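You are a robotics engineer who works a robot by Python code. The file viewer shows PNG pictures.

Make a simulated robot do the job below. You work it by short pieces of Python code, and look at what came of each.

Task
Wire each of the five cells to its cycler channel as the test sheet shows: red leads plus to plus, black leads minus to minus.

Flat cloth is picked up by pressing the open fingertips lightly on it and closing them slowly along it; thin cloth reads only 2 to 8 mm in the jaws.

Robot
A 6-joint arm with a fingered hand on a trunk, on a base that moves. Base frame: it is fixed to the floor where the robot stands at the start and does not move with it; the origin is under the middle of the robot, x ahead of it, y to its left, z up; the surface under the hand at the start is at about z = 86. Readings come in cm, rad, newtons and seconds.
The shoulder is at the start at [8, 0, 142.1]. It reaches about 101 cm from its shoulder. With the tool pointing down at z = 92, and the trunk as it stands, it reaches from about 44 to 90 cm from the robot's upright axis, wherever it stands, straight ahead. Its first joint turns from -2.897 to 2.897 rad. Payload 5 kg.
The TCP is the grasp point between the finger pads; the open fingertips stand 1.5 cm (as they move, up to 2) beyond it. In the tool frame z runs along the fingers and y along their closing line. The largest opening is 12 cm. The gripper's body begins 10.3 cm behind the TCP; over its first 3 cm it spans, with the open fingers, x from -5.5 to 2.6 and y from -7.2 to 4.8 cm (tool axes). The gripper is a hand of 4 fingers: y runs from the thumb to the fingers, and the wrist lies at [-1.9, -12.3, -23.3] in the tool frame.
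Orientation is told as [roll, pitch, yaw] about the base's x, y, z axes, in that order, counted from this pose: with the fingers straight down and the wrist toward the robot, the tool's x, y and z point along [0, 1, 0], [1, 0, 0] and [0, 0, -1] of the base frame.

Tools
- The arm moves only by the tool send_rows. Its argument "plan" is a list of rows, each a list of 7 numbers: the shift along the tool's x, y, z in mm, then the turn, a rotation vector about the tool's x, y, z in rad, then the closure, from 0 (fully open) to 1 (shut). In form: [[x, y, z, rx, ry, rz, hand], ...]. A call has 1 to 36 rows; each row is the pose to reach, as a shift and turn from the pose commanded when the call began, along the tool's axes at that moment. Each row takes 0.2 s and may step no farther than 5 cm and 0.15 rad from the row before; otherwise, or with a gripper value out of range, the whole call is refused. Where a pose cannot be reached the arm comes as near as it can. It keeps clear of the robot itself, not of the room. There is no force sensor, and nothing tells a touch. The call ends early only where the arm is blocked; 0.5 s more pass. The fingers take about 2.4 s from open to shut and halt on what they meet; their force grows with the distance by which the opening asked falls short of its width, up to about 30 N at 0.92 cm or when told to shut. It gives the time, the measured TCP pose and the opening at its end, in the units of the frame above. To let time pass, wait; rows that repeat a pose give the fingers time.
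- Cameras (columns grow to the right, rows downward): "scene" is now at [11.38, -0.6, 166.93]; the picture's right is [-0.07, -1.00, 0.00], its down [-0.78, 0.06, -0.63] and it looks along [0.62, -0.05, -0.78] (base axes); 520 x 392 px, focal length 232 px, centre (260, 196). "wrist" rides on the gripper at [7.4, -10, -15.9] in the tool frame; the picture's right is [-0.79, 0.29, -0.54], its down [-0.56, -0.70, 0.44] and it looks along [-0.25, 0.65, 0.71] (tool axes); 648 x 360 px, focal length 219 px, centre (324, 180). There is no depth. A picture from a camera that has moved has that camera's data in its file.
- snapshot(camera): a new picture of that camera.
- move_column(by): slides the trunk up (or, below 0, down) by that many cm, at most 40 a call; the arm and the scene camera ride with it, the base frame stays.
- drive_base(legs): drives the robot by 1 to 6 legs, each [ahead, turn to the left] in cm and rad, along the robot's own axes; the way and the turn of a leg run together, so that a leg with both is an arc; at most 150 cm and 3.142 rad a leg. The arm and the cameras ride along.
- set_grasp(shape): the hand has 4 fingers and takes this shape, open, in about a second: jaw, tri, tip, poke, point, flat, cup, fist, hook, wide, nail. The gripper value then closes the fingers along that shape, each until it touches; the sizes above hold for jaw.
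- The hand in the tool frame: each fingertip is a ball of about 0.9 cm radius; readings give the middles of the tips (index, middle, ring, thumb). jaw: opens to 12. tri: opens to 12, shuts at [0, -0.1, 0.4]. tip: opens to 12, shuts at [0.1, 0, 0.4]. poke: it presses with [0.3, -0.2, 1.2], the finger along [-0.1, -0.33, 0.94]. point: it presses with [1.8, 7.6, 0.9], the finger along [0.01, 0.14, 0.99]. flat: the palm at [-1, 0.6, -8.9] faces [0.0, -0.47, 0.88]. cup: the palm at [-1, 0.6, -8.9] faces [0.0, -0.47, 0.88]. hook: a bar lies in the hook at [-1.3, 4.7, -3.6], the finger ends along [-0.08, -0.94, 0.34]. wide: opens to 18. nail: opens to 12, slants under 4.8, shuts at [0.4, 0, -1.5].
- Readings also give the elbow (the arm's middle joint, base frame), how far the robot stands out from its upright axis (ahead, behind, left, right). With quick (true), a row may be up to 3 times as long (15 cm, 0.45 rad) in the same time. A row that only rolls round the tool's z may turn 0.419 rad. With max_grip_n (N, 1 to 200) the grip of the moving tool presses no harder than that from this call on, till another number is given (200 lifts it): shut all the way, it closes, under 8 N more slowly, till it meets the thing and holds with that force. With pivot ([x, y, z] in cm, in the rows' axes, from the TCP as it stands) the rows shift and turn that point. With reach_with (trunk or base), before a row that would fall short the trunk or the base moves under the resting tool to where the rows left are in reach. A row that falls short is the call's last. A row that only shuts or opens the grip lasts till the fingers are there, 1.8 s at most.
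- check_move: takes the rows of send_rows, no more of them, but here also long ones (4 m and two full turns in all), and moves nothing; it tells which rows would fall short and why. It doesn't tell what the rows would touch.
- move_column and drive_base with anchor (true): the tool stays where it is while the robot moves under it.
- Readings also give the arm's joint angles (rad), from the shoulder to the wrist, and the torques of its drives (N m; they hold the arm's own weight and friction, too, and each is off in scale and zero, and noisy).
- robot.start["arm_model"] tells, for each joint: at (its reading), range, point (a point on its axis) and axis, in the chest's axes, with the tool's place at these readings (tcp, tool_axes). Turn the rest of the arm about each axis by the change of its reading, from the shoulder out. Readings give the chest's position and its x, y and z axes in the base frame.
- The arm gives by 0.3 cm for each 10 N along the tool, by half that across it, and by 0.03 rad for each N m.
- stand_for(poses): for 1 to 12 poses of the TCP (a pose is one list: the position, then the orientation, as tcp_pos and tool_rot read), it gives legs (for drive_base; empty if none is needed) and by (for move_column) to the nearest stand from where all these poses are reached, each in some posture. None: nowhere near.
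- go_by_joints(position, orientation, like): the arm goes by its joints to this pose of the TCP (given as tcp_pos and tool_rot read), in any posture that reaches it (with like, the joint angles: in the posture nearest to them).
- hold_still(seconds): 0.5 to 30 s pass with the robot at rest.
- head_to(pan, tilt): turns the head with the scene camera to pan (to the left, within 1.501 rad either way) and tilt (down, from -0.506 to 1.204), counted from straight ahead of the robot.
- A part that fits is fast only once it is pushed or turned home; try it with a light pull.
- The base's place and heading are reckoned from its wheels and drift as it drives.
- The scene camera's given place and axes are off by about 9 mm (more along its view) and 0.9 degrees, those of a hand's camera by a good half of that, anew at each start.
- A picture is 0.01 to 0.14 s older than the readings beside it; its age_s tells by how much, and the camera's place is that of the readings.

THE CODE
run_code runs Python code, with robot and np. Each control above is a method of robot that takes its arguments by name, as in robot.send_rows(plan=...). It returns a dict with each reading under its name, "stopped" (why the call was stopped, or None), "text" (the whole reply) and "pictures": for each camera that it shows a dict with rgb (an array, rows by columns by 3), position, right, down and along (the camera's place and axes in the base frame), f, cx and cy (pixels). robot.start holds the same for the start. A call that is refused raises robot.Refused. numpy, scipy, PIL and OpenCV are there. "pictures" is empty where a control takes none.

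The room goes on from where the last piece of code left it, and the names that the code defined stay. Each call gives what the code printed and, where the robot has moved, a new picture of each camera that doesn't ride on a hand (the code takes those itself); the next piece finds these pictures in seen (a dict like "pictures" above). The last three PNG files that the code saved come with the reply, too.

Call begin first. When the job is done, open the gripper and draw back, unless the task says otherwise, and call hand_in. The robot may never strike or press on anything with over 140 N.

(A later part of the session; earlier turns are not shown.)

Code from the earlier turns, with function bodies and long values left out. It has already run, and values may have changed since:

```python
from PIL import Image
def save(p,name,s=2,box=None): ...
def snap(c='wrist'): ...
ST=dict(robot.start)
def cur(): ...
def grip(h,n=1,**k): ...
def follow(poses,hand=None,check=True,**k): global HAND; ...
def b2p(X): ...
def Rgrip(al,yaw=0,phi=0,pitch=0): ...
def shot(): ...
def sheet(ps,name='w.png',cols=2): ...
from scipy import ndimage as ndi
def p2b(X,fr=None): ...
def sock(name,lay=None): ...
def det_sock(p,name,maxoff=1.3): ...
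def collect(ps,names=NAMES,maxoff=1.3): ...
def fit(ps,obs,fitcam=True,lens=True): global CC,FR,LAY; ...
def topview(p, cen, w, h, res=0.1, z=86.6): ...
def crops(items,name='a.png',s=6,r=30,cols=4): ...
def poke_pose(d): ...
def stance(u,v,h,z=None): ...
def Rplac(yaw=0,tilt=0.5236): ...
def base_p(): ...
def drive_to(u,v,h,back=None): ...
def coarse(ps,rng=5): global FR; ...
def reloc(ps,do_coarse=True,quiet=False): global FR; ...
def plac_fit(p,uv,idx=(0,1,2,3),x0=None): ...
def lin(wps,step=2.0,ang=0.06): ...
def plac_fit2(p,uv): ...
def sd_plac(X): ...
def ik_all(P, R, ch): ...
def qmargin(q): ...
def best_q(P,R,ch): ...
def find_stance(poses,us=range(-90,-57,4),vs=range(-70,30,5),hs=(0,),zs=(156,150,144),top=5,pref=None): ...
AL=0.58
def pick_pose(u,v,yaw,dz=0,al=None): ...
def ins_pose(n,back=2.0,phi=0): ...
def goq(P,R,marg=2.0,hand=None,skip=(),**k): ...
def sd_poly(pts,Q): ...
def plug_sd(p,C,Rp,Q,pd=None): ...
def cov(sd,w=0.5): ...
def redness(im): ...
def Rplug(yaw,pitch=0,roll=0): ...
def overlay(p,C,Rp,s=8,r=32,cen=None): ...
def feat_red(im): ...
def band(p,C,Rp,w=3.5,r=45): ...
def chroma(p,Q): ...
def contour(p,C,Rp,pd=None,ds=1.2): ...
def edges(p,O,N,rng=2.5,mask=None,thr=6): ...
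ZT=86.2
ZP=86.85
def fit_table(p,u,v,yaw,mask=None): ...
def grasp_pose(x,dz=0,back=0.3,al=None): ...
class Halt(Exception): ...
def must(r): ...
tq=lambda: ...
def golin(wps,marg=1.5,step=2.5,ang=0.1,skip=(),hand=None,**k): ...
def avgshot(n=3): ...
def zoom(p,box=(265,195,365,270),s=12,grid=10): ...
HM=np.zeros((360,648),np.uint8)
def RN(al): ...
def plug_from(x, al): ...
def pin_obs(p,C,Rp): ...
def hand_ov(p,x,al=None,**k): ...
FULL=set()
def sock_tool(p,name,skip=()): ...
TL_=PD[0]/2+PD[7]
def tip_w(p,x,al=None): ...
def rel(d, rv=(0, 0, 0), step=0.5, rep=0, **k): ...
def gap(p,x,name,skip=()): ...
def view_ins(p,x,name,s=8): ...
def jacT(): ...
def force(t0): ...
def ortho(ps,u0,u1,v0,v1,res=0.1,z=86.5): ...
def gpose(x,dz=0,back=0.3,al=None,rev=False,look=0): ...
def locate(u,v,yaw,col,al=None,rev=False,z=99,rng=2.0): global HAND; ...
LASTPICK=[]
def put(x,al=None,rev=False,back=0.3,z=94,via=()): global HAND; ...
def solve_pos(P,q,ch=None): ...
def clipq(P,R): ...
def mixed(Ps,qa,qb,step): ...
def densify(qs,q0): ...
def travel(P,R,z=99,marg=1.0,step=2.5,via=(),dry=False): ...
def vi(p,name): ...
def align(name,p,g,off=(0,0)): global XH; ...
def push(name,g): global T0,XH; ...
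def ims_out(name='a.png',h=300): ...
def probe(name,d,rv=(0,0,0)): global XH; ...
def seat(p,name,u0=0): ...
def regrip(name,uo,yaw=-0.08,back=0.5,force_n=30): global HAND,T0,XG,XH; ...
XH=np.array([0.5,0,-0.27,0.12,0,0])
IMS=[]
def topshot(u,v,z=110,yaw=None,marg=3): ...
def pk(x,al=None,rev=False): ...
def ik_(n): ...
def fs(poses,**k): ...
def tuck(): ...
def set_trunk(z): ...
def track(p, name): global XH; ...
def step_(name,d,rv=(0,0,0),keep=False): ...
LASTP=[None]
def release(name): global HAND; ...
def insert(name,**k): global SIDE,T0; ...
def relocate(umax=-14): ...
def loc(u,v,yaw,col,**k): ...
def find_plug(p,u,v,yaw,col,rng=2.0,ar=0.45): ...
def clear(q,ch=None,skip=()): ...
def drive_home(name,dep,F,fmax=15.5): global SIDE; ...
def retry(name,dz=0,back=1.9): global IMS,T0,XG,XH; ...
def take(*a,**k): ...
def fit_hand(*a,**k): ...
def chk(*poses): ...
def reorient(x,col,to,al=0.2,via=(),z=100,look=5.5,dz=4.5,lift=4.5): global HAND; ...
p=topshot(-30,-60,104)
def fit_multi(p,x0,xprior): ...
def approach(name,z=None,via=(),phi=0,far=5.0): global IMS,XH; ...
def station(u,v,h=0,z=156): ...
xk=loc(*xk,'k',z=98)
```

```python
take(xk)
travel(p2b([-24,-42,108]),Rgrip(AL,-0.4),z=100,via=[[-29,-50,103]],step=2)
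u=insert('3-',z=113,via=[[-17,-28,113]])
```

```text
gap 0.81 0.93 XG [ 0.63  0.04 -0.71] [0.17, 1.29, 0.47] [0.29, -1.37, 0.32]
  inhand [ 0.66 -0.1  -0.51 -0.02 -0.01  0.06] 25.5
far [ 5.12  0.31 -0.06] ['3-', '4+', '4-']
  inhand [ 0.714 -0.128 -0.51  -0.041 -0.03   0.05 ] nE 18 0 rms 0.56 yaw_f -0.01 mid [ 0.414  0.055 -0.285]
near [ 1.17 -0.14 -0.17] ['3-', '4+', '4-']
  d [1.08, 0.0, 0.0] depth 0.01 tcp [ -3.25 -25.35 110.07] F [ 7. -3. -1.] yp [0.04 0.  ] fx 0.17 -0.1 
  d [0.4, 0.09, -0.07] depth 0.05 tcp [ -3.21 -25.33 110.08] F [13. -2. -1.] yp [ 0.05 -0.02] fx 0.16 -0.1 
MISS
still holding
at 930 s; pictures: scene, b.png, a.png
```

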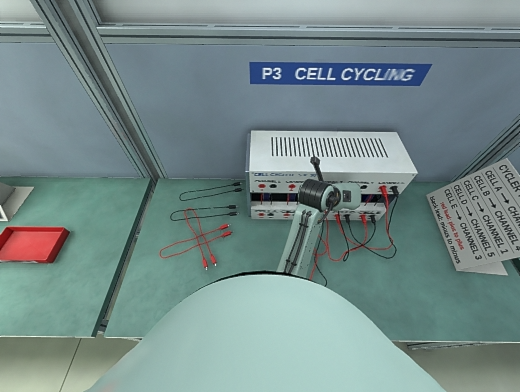

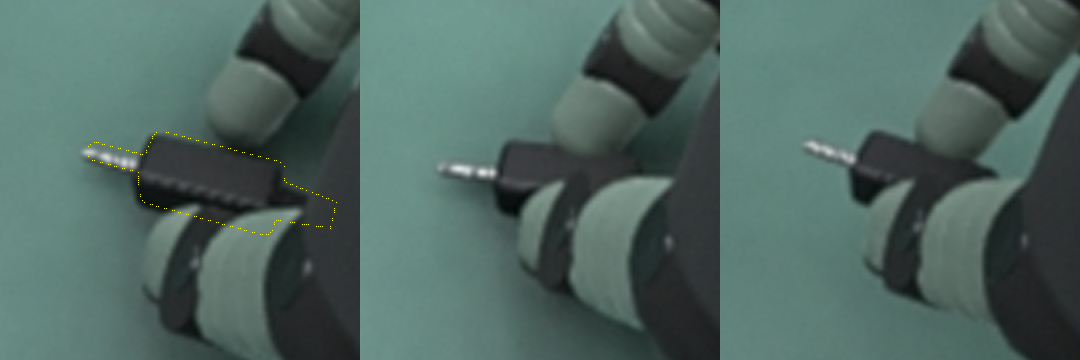

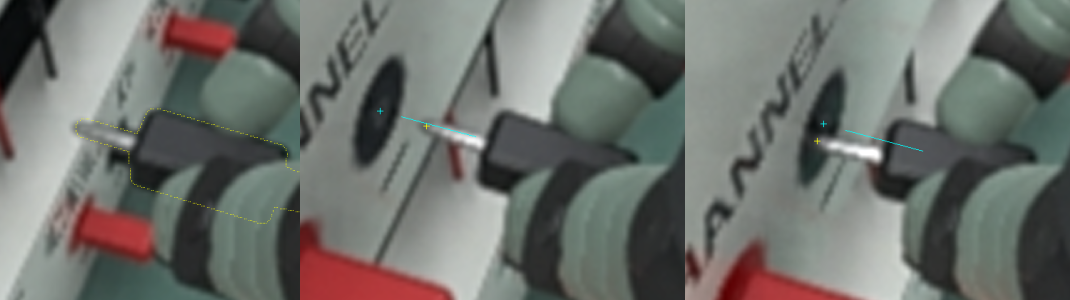

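```python
def seek(name,tries=4):
    # after a miss: unload, shift by what the picture shows, and press lightly again
    global XH
    for k in range(tries):
        p=avgshot(2); g0=track(p,name); F=force(T0)
        rel([-(max(F[0],0)/12+0.25),0,0]); p=avgshot(2); g1=track(p,name); print(' seek loaded',g0,'free',g1)
        d=0.5*(g0+g1)[1:]+[(0,0),(-0.12,-0.2),(0.12,0.2),(-0.2,-0.35)][k]
        rel([0,d[0],d[1]]); dep,F=step_(name,[max(g1[0],0)+0.55,0,0],keep=True)
        if dep>0.22 or F[0]<4: return dep,F
    return None
def finish(name,dep,F):
    for k in range(2):
        if dep<0.2 and F[0]>4.5:
            r=seek(name)
            if r is None: print('still holding'); return False
            dep,F=r
        if drive_home(name,dep,F):
            u=release(name); FULL.add(name); return u
        dep,F=0,force(T0)
    print('still holding'); return False
def insert(name,**k):
    global T0
    try:
        p,g=approach(name,**k); p,g=align(name,p,g); T0=tq()
        must(rel(np.r_[g[0]-0.35,g[1:]])); p=avgshot(2); g=track(p,name); print('last',g)
        d=np.clip(g[1:],-0.3,0.3)*(0.7 if np.linalg.norm(g[1:])>0.12 else 0)
        if np.any(d): rel([0,d[0],d[1]])
        dep,F=step_(name,[np.clip(g[0],0.1,0.6)+0.5,0,0],keep=True)
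        return finish(name,dep,F)
    finally: ims_out()
IMS=[]
try: u=finish('3-',0,force(T0))
finally: ims_out()
```

```text
seek loaded [-0.04 -0.36  0.07] free [ 0.73 -0.39  0.1 ]
  d [1.28, 0.0, 0.0] depth 0.23 tcp [ -3.01 -25.65 110.07] F [ 4. -2. -3.] yp [0.01 0.02] fx 0.23 0.33 
  d [0.4, 0.09, -0.07] depth 0.20 tcp [ -2.83 -25.78 110.12] F [11. -1. -5.] yp [0.1  0.01] fx 0.39 0.17 
MISS
 seek loaded [-0.22 -0.49  0.19] free [ 0.33 -0.65  0.4 ]
  d [0.88, 0.0, 0.0] depth -0.12 tcp [ -2.87 -26.22 110.24] F [ 6. -1. -3.] yp [0.39 0.02] fx 0.44 -0.37 
 seek loaded [ 0.12 -0.76  0.03] free [ 0.46 -0.76  0.02]
  d [1.01, 0.0, 0.0] depth 1.38 tcp [ -2.13 -27.1  110.02] F [-0.  1.  0.] yp [0.39 0.02] fx 0.39 -0.48 
  d [0.4, 0.0, -0.02] depth 1.81 tcp [ -1.77 -27.13 110.06] F [ 1. -2. -2.] yp [0.52 0.01] fx 0.46 -0.42 
  d [0.4, 0.0, -0.02] depth 1.86 tcp [ -1.38 -27.03 109.94] F [ 0. -1. -1.] yp [0.63 0.02] fx 0.32 -0.07 
  d [0.4, 0.0, -0.02] depth 1.83 tcp [ -1.37 -27.13 109.87] F [ 5. -2. -2.] yp [0.52 0.02] fx 0.32 -0.22 
  d [0.4, 0.0, -0.02] depth 1.83 tcp [ -1.34 -27.12 109.88] F [12. -1. -1.] yp [0.48 0.02] fx 0.29 -0.3 
  d [0.4, 0.0, -0.02] depth 1.81 tcp [ -1.33 -27.13 109.88] F [22. -3. -4.] yp [0.46 0.03] fx 0.31 -0.3 
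SEAT 3- [-0.26  0.   -0.01  1.08  0.02 -0.47] 22
at 959 s; pictures: scene, a.png
```

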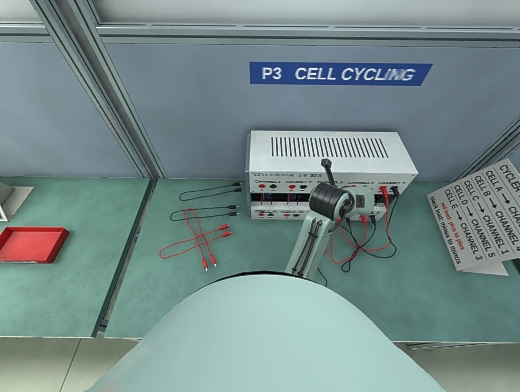

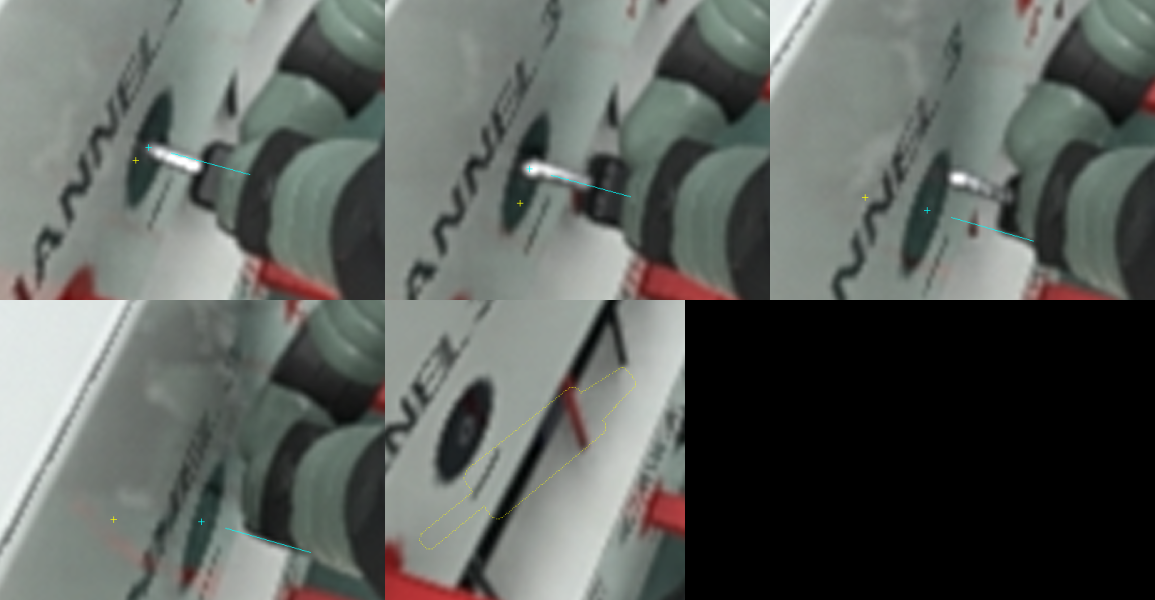

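```python
FULL.discard('3-'); print(sorted(FULL),ST['finger_gap'])
rel([-9,0,2],step=2.5)
M=[topshot(-22,-52,110),topshot(-22,-36,110)]
Image.fromarray(ortho(M,-45,4,-65,-5,0.06)).save('a.png'); save(M[1],'w.png',2)
```

```text
['3+', '5+', '5-', 'C+', 'C-', 'D+', 'D-', 'E+', 'E-'] 2.19
Traceback (most recent call last):
  File "code98", line 4, in <module>
    M=[topshot(-22,-52,110),topshot(-22,-36,110)]
                            ~~~~~~~^^^^^^^^^^^^^
  File "code68", line 4, in topshot
    travel(p2b([u,v,z]),Rgrip(0.15,yaw,0.25),z=z,marg=marg,step=3.5); return shot()
    ~~~~~~^^^^^^^^^^^^^^^^^^^^^^^^^^^^^^^^^^^^^^^^^^^^^^^^^^^^^^^^^^
  File "code61", line 32, in travel
    if abs(q1[5])>2.0 or abs(q1[6])>2.99: raise Halt('goal beyond joint limits %s'%q1)
                                          ^^^^^^^^^^^^^^^^^^^^^^^^^^^^^^^^^^^^^^^^^^^^
Halt: goal beyond joint limits [ 0.96  0.31  0.    2.1   0.13 -2.    0.16]
at 963 s; pictures: scene
```

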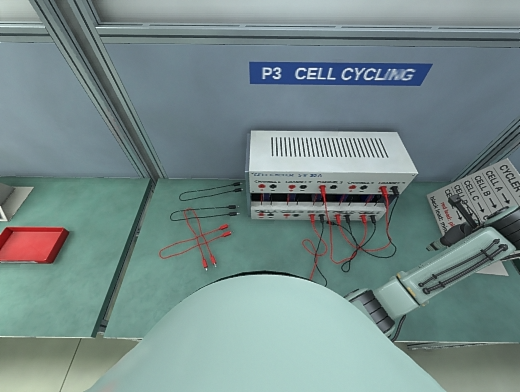

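```python
set_trunk(156); M=[topshot(-20,-46,108),topshot(-19,-36,106)]
Image.fromarray(ortho(M,-40,4,-62,-8,0.05)).save('a.png'); save(M[1],'w.png',2)
```

```text
at 968 s; pictures: scene, a.png, w.png
```

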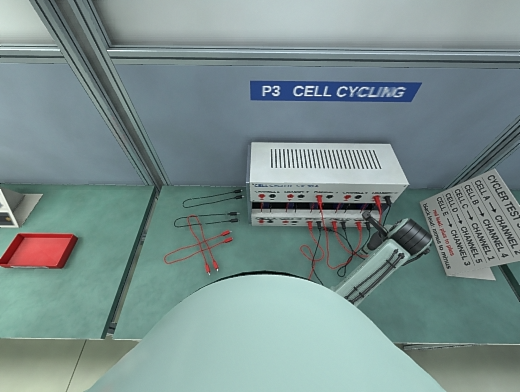

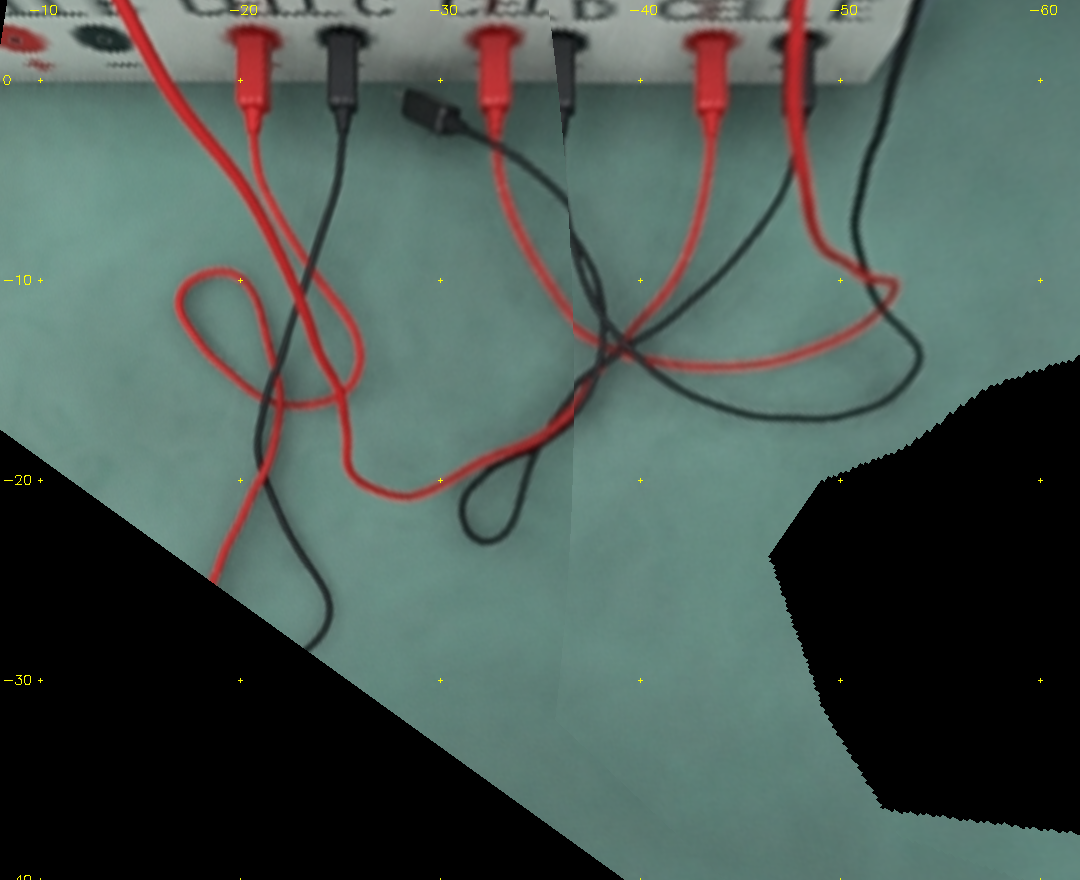

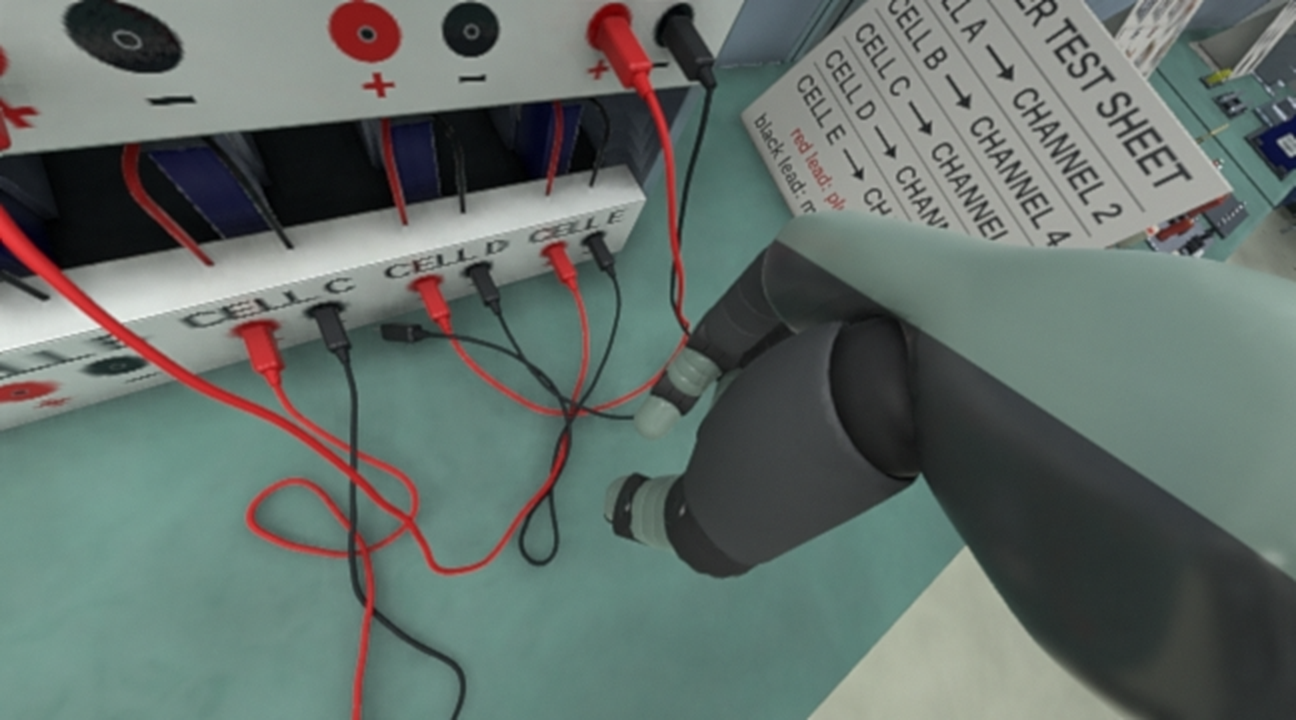

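```python
travel(p2b([-26,-40,95]),Rgrip(0.2,0.9,0.1),z=104); N1=avgshot(2)
travel(p2b([-27,-35,95]),Rgrip(0.5,0.2,0.0),z=96); N2=avgshot(2)
Image.fromarray(np.hstack([ortho([p],-28,0,-46,-22,0.04,86.4) for p in (N1,N2)])).save('a.png'); sheet([N1,N2],'w.png',2)
```

```text
at 975 s; pictures: scene, a.png, w.png
```

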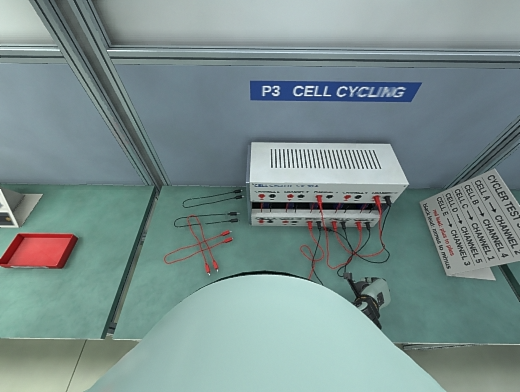

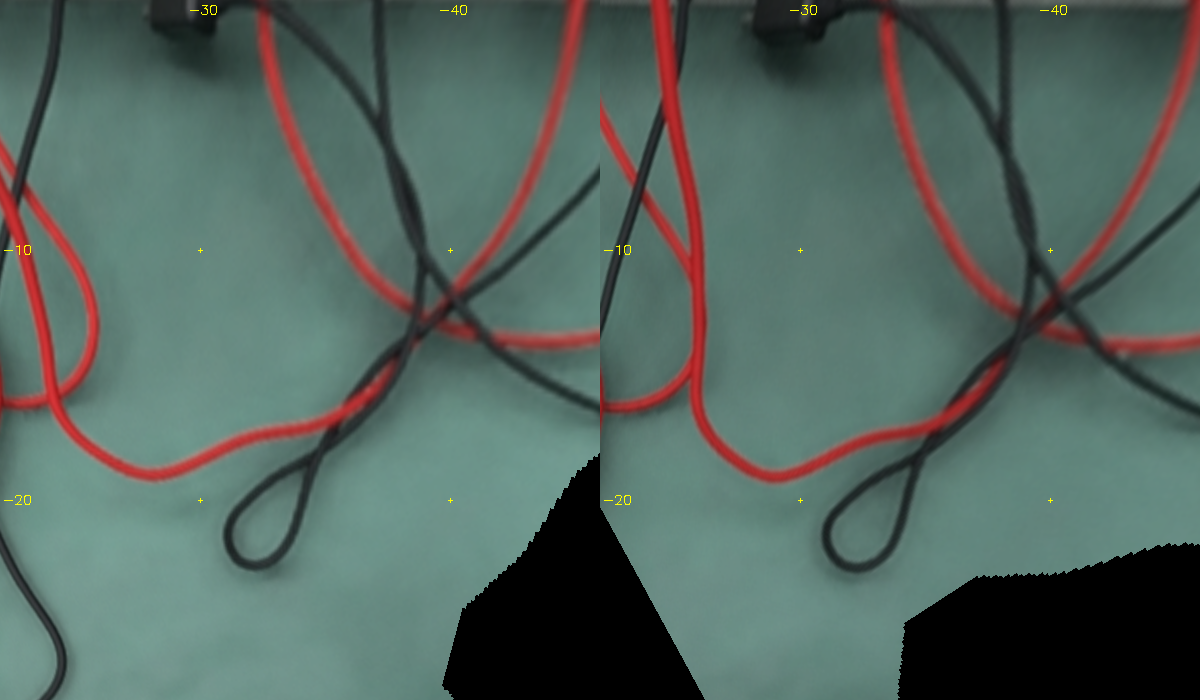

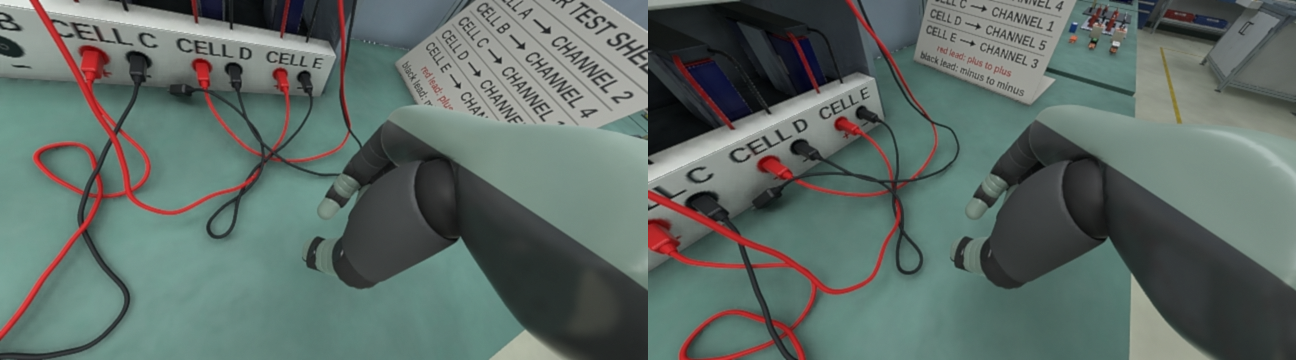

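```python
HAND=0.6; grip(0.6,2); IDX=np.array(ST['fingertips'][0]); print(IDX)
def fpose(u,v,dz,yaw=1.2,al=0.1,phi=0.15):
    R=Rgrip(al,yaw,phi); return p2b([u,v,ZT+0.95+dz])-R@IDX,R
chk(fpose(-21,-32.5,0),fpose(-30,-35,0),fpose(-40,-40,0,0.9))
travel(*fpose(-21.0,-32.5,2.5),z=97); p0=shot()
must(follow(lin([fpose(-21.0,-32.5,0)],step=0.6),check=False)); p1=shot(); T0=tq()
must(follow(lin([fpose(-27,-33,0)],step=0.8))); p2=shot(); print(force(T0),ST['fingertips'][0])
sheet([p0,p1,p2],'w.png',2)
```

```text
[0.04 3.28 0.49]
(array([ 1.02,  0.01,  1.61,  0.37, -1.27, -0.65]), np.float64(1.65), {})
(array([ 1.27, -0.03,  1.65,  0.44, -1.37, -0.88]), np.float64(1.36), {})
(array([ 1.52, -0.04,  1.66,  0.43, -1.36, -0.84]), np.float64(1.22), {})
[-8.4   6.12 -6.99] [-0.05, 3.6, 0.44]
at 984 s; pictures: scene, w.png
```

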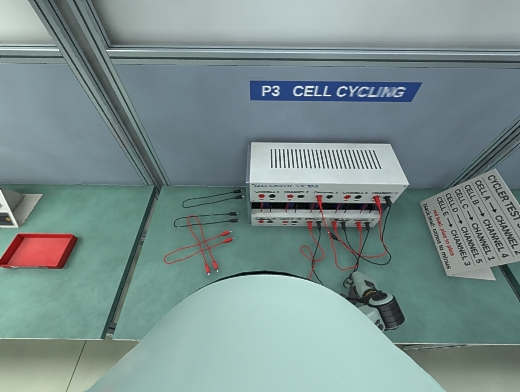

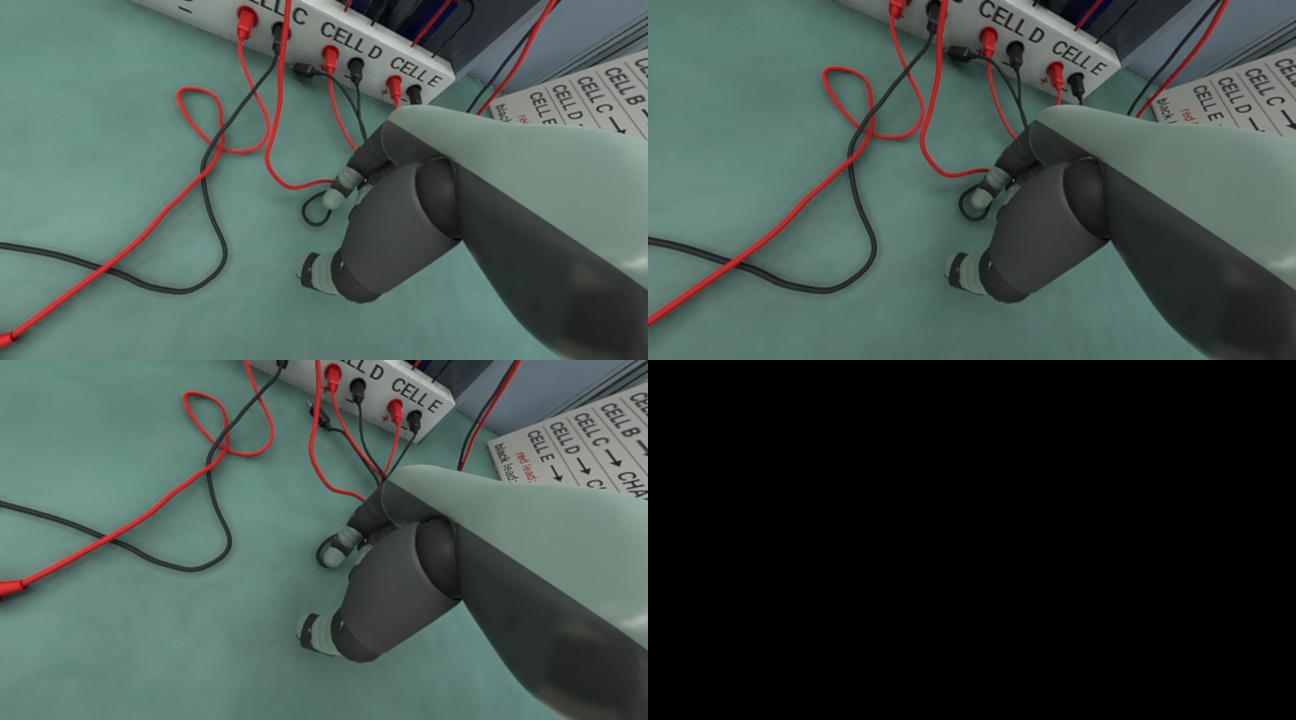

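```python
must(follow(lin([fpose(-32,-34,0.05)],step=0.8))); p0=shot(); print(ST['fingertips'][0])
must(follow(lin([fpose(-37,-36,0.05)],step=0.8))); p1=shot(); print(ST['fingertips'][0])
sheet([p0,p1],'w.png',2); S=snap('scene'); save(S,'s.png',6,(280,190,420,320))
```

```text
[0.02, 3.3, 0.53]
[0.02, 3.3, 0.53]
at 989 s; pictures: scene, w.png, s.png
```

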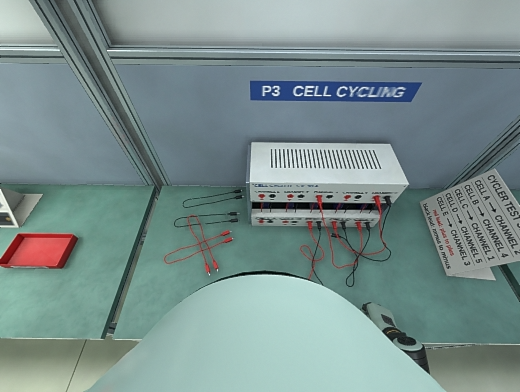

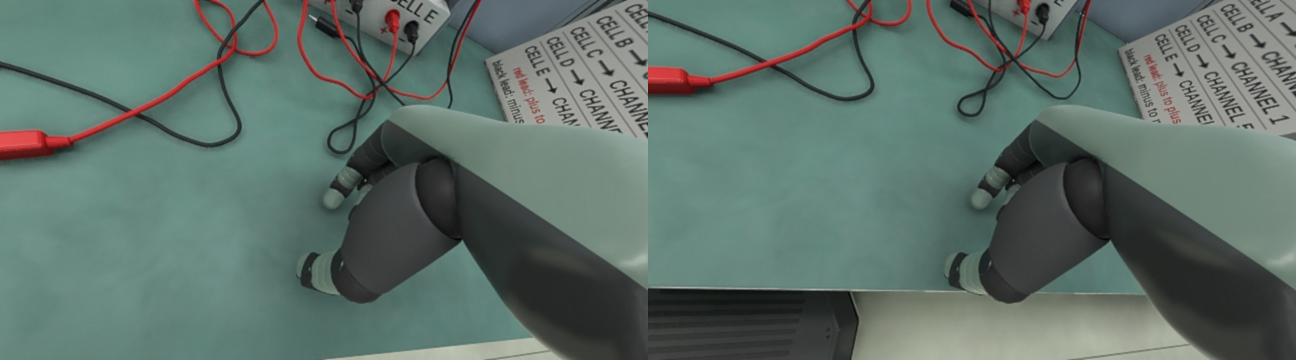

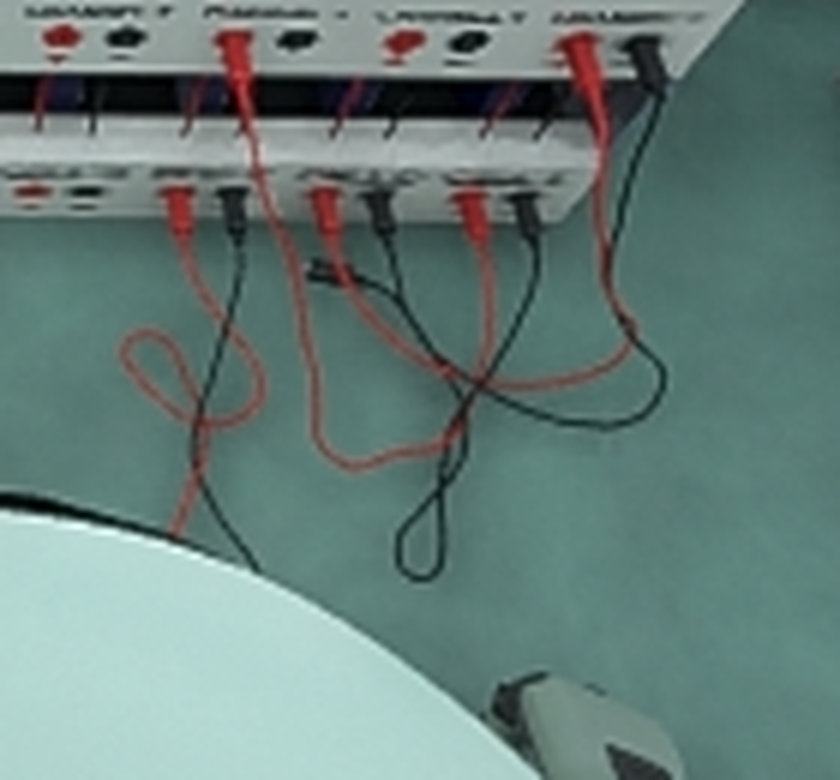

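```python
rel([0,0,6],step=1.5)
travel(p2b([-17,-38,96]),Rgrip(0.35,0.9,0.1),z=99); N1=avgshot(2)
travel(p2b([-20,-36,96]),Rgrip(0.5,0.3,0.0),z=96); N2=avgshot(2)
Image.fromarray(np.hstack([ortho([p],-28,2,-46,-22,0.04,86.7) for p in (N1,N2)])).save('a.png'); sheet([zoom(p,(130,70,350,260),3,0) for p in (N1,N2)],'w.png',2)
```

```text
at 997 s; pictures: scene, a.png, w.png
```

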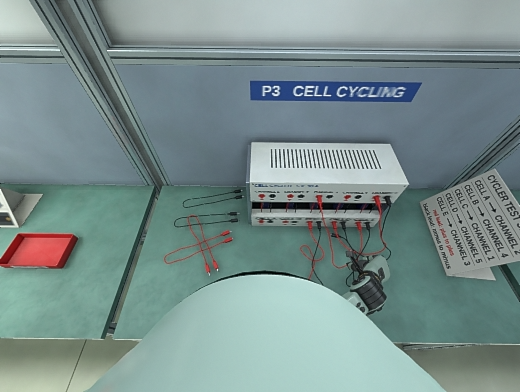

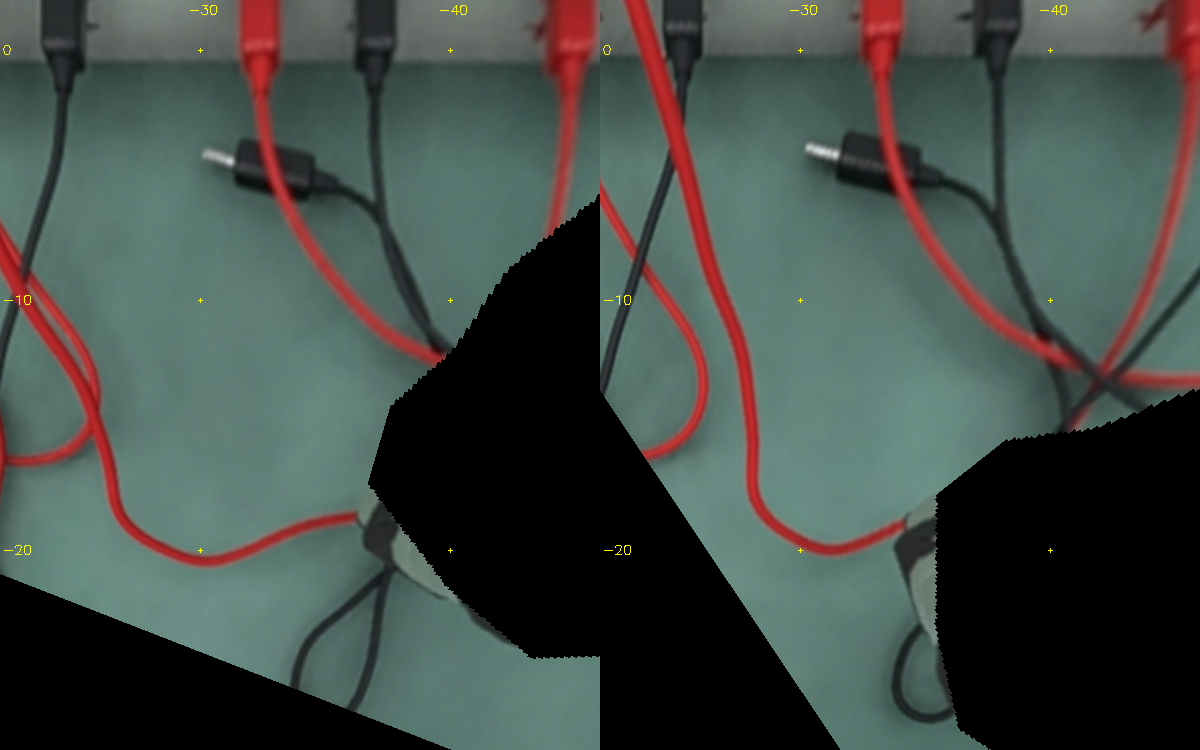

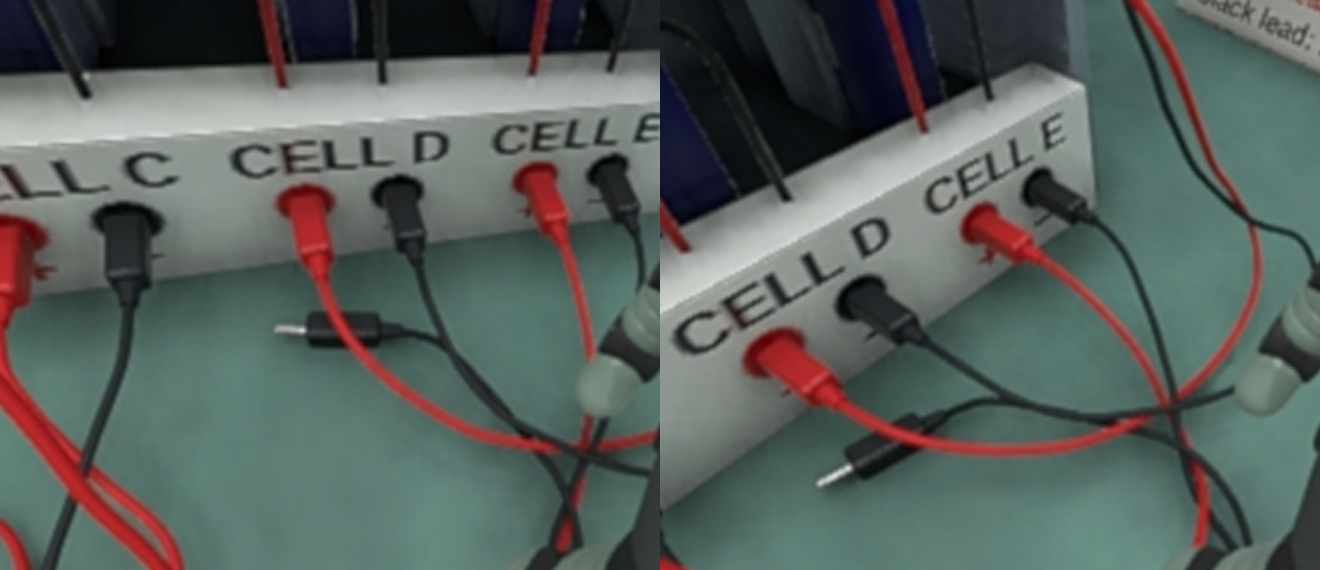

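```python
travel(p2b([-22,-48,93]),Rgrip(0.1,1.0,0.2),z=96); N1=avgshot(3)
travel(p2b([-28,-42,93]),Rgrip(0.4,0.4,0.1),z=94); N2=avgshot(3)
Image.fromarray(np.hstack([ortho([p],-30,-4,-46,-28,0.03,86.6) for p in (N1,N2)])).save('a.png')
```

```text
at 1003 s; pictures: scene, a.png
```

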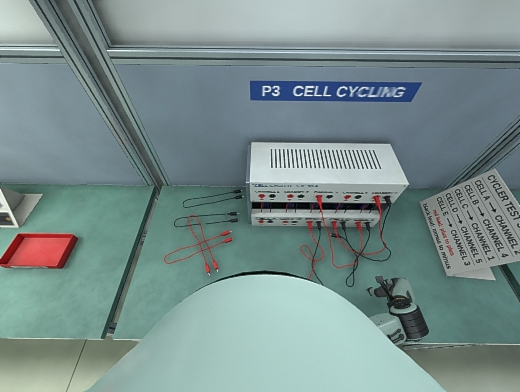

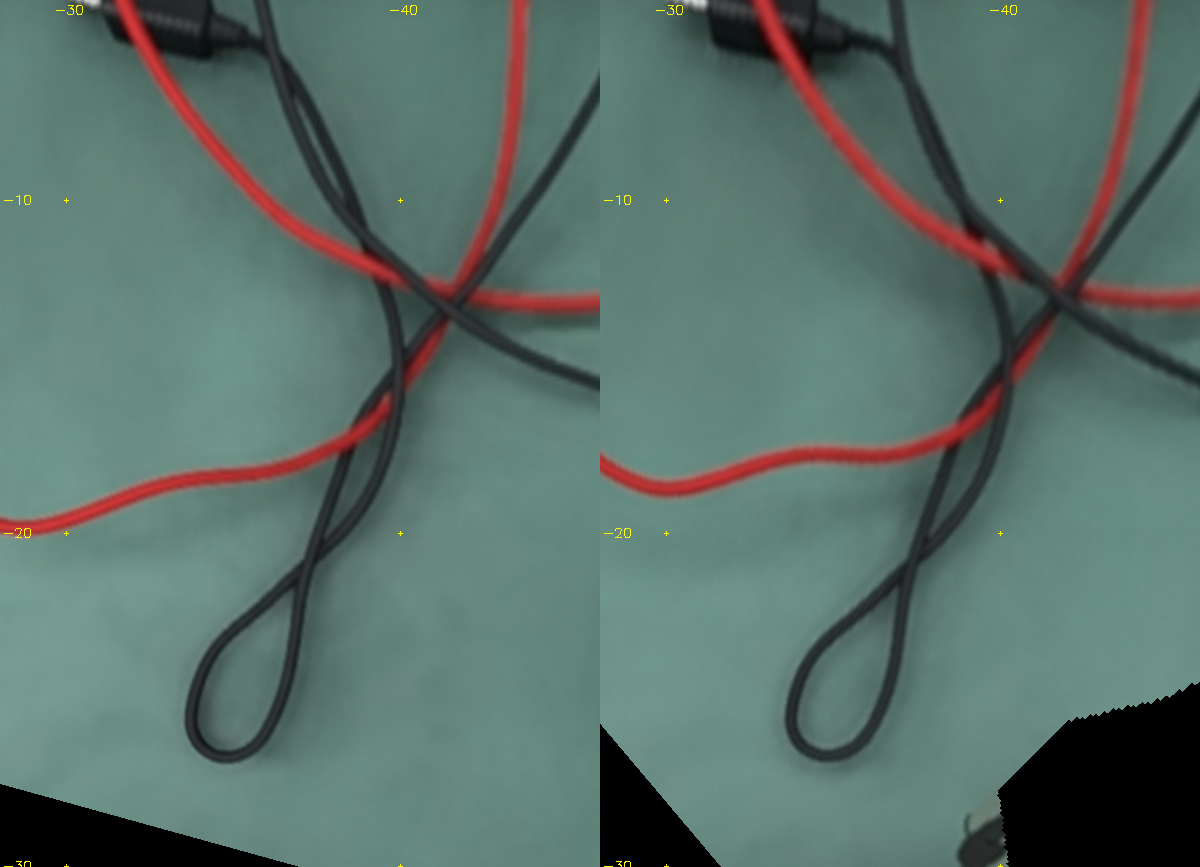

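```python
travel(*fpose(-18.7,-39.3,2.0),z=94); p0=shot()
must(follow(lin([fpose(-18.7,-39.3,0.12)],step=0.6),check=False)); p1=shot(); print(ST['fingertips'][0])
must(follow(lin([fpose(-26,-39.3,0.12)],step=0.7))); p2=shot(); print(ST['fingertips'][0])
sheet([zoom(p,(220,20,440,270),2,0) for p in (p0,p1,p2)],'w.png',3); S=snap('scene'); save(S,'s.png',5,(280,190,420,320))
```

```text
[-0.04, 3.15, 0.53]
[0.01, 3.24, 0.53]
at 1012 s; pictures: scene, w.png, s.png
```

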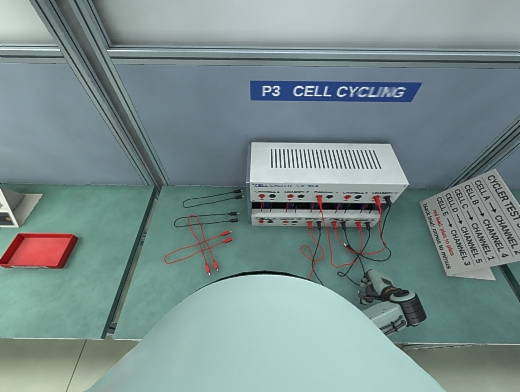

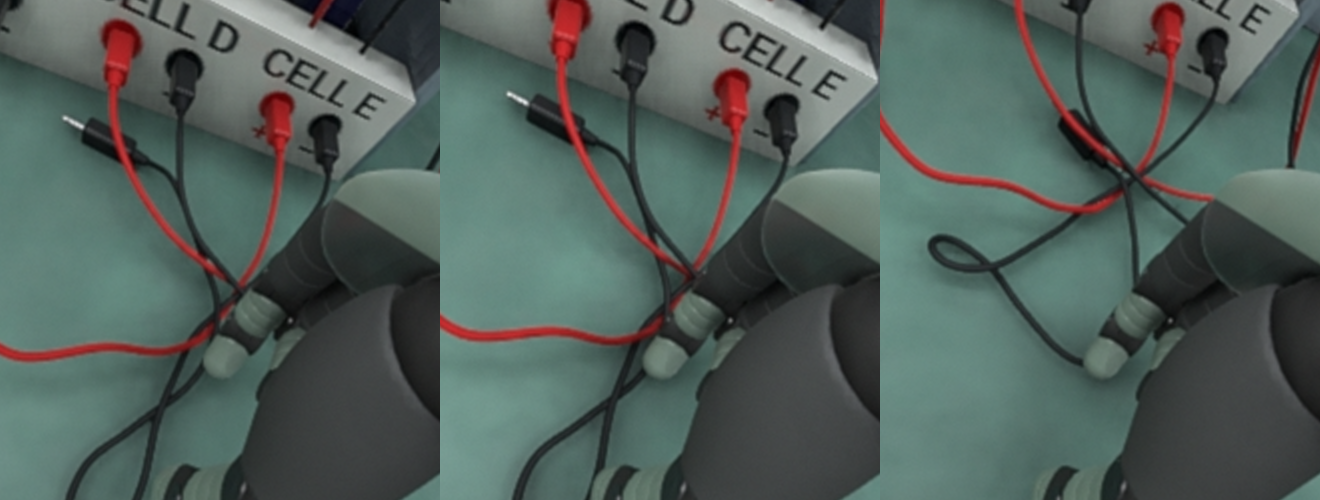

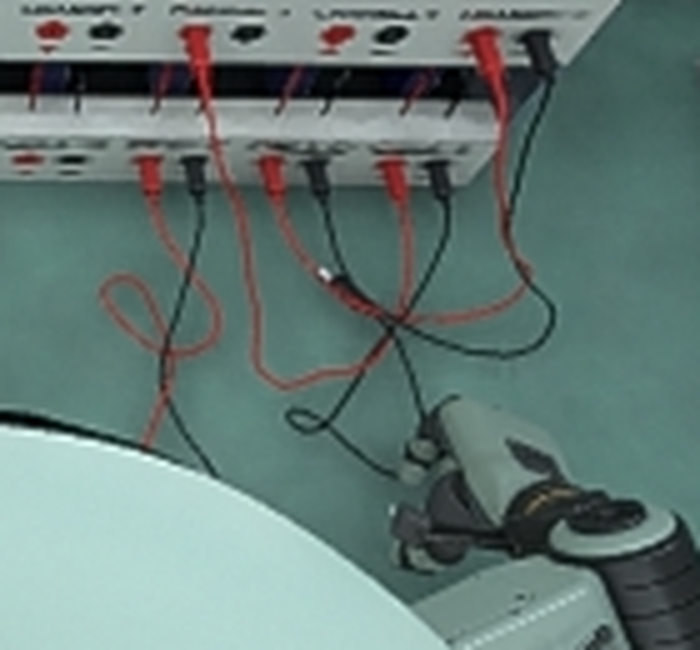

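```python
must(follow(lin([fpose(-33,-40,0.12)],step=0.7))); p0=shot()
must(follow(lin([fpose(-39.5,-41.5,0.12)],step=0.7))); p1=shot()
rel([0,0,6],step=1.5); p2=topshot(-26,-50,102)
sheet([zoom(p,(220,20,440,270),2,0) for p in (p0,p1)],'w.png',2); Image.fromarray(ortho([p2],-44,0,-58,-18,0.06)).save('a.png')
```

```text
at 1024 s; pictures: scene, w.png, a.png
```

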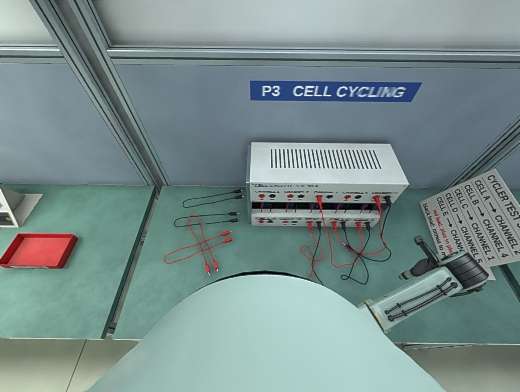

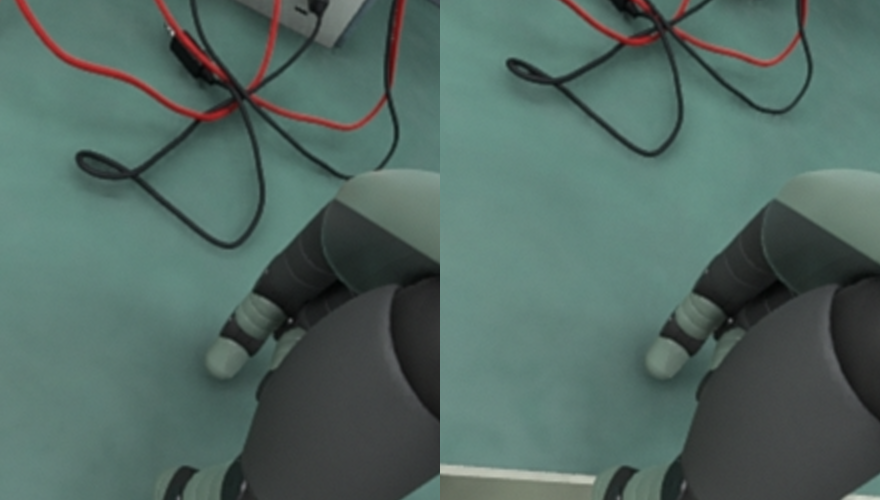

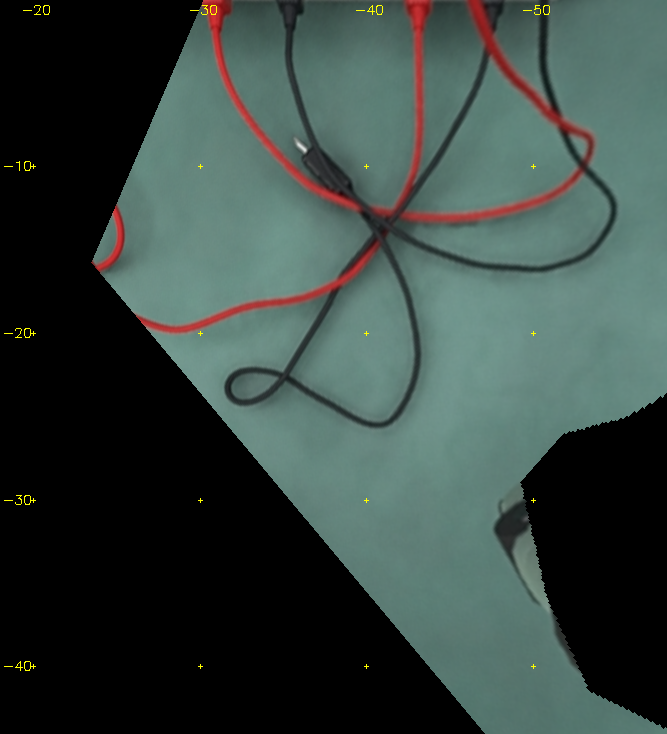

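```python
travel(*fpose(-20.5,-43.0,2.0),z=96); p0=shot()
must(follow(lin([fpose(-20.5,-43.0,0.0),fpose(-20.7,-43.0,-0.05),fpose(-39,-44,-0.05)],step=0.7),check=False)); p1=shot(); print(ST['fingertips'][0])
rel([0,0,6],step=1.5); p2=topshot(-26,-52,102)
sheet([zoom(p,(220,20,440,270),2,0) for p in (p0,p1)],'w.png',2); Image.fromarray(ortho([p2],-44,0,-58,-18,0.06)).save('a.png')
```

```text
[0.04, 3.3, 0.52]
at 1040 s; pictures: scene, w.png, a.png
```

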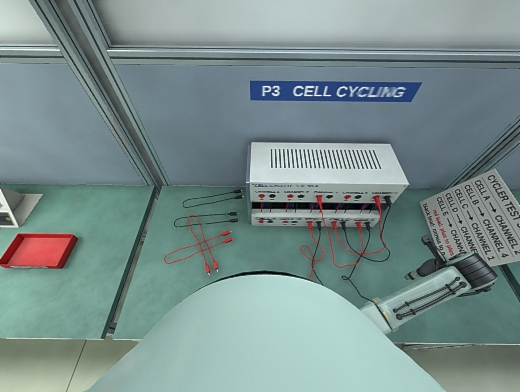

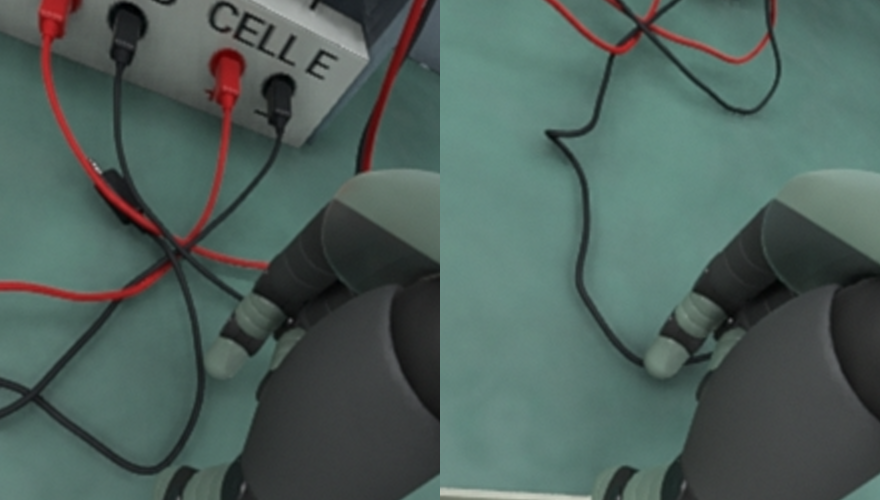

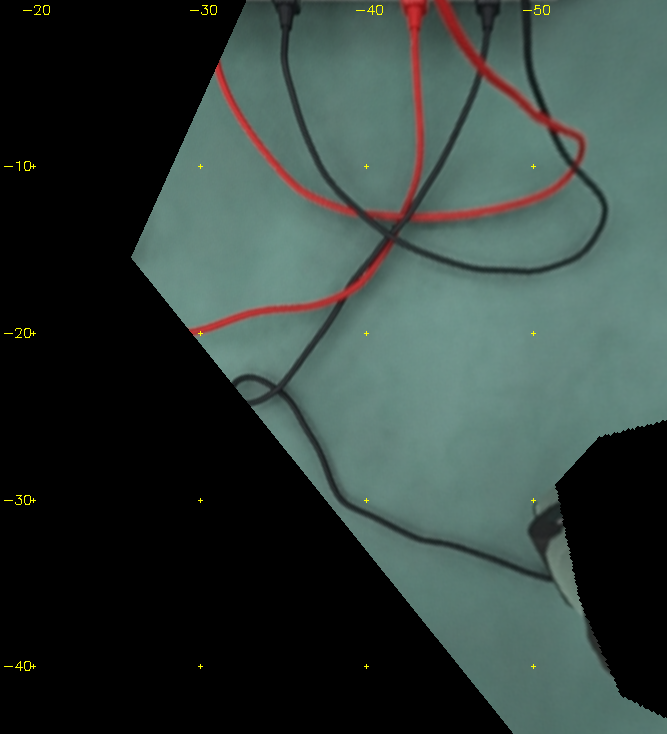

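```python
def take(x,al=None,rev=False,back=0.3,lift=6,h=0.83,press=0.28):
    global HAND,XG
    HAND=h; g=lambda dz:gpose(x,dz,back,al,rev)
    golin([g(3.2),g(1.2)],marg=0,step=1.5); 
    must(follow(lin([g(-press)],step=0.5),check=False)); p1=shot()
    HAND=1.0; grip(1.0,3,max_grip_n=30); p2=shot(); g1=ST['finger_gap']
    P8,R8=p2['tcp']; XG=np.r_[RN(AL).T@R8.T@(p2b([x[0],x[1],ZP])-P8),0,0,0]; zraw=XG[2]; XG[2]=0.5*XG[2]-0.25
    must(follow(lin([g(min(1.5,lift))],step=0.5)+[g(d) for d in np.arange(3,lift+.1,1.5)],check=False)); p3=shot()
    print('gap',g1,ST['finger_gap'],'XG',XG[:3],'zraw',round(zraw,2),ST['fingertips'][0],ST['fingertips'][3])
    C=p2b([x[0],x[1],ZP]); LASTPICK[:]=[overlay(p1,C,Rplug(x[2]),s=4,r=45,cen=(310,228))]+[zoom(p,(265,183,355,273),4,0) for p in (p2,p3)]
    sheet(LASTPICK,'b.png',3)
    if not 0.55<ST['finger_gap']<1.5: raise Halt('grip doubtful')
    return p3
def step_(name,d,rv=(0,0,0),keep=False):
    r=rel(d,rv,step=0.3); p=avgshot(1); gg=track(p,name); F=force(T0); ft=ST['fingertips']
    print('  d',np.round(d,2).tolist(),'depth %.2f'%-gg[0],gg[1:],'tcp',b2p(cur()[0]),'F',F.round(0),'yp',XH[3:5],'gap',ST['finger_gap'],r['stopped'] or '')
    LASTP[0]=p
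    if keep: IMS.append(vi(p,name))
    return -gg[0],F
def finish(name,dep,F):
    for k in range(3):      # make sure that the pin is in the hole before any real push
        if dep>0.42: break
        if F[0]>5 and dep<0.25 or F[0]>7.5:
            IMS.append(vi(LASTP[0],name)); print('MISS, backing off'); rel([-(F[0]/12+0.9),0,0]); return False
        dep,F=step_(name,[0.25,0,0])
    if not drive_home(name,dep,F): rel([-1.8,0,0]); print('still holding'); return False
    u=release(name)
    if u is not None and u>-0.22: FULL.add(name)
    else: print('CHECK THE SEAT')
    return u
def last_leg(name,p,g):
    global T0
    p,g=align(name,p,g); T0=tq()
    must(rel(np.r_[g[0]-0.4,g[1:]])); p=avgshot(2); g=track(p,name); print('last',g,XH); IMS.append(vi(p,name))
    d=np.clip(g[1:],-0.3,0.3)*(0.7 if np.linalg.norm(g[1:])>0.12 else 0)
    if np.any(d): rel([0,d[0],d[1]])
    dep,F=step_(name,[np.clip(g[0],0.1,0.6)+0.4,0,0])
    return finish(name,dep,F)
def insert(name,**k):
    try: return last_leg(name,*approach(name,**k))
    finally: ims_out()
def retry(name,dz=0):
    global XH,IMS
    IMS=[]; XG[2]+=dz
    try:
        p=avgshot(2); XH=fit_multi(p,XH,XG); g,_=gap(p,XH,name); print('g',g); return last_leg(name,p,g)
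    finally: ims_out()
set_trunk(151); HAND=0.83
p=topshot(-34,-62,100); xk=find_plug(p,-35.5,-55,-1.75,'k',rng=4,ar=0.6); chk(*pk(xk))
xk=loc(*xk,'k',z=98); take(xk)
```

```text
plug [-33.42 -51.85  -2.72] score 0.65 edges 33 0.32
out of reach
out of reach
Traceback (most recent call last):
  File "code108", line 51, in <module>
    xk=loc(*xk,'k',z=98); take(xk)
  File "code75", line 3, in loc
    x,p=locate(u,v,yaw,col,**k); Image.fromarray(overlay(p,p2b([x[0],x[1],ZP]),Rplug(x[2]),s=4,r=50)).save('c.png'); return x
        ~~~~~~^^^^^^^^^^^^^^^^^
  File "code58", line 39, in locate
    travel(*gpose(x,4.5,0,al,rev,look=5.5),z=z); p=avgshot(2); x=find_plug(p,*x,col,rng=rng)
    ~~~~~~^^^^^^^^^^^^^^^^^^^^^^^^^^^^^^^^^^^^^
  File "code61", line 31, in travel
    if q1 is None: raise Halt('out of reach')
                   ^^^^^^^^^^^^^^^^^^^^^^^^^^
Halt: out of reach
at 1043 s; pictures: scene
```

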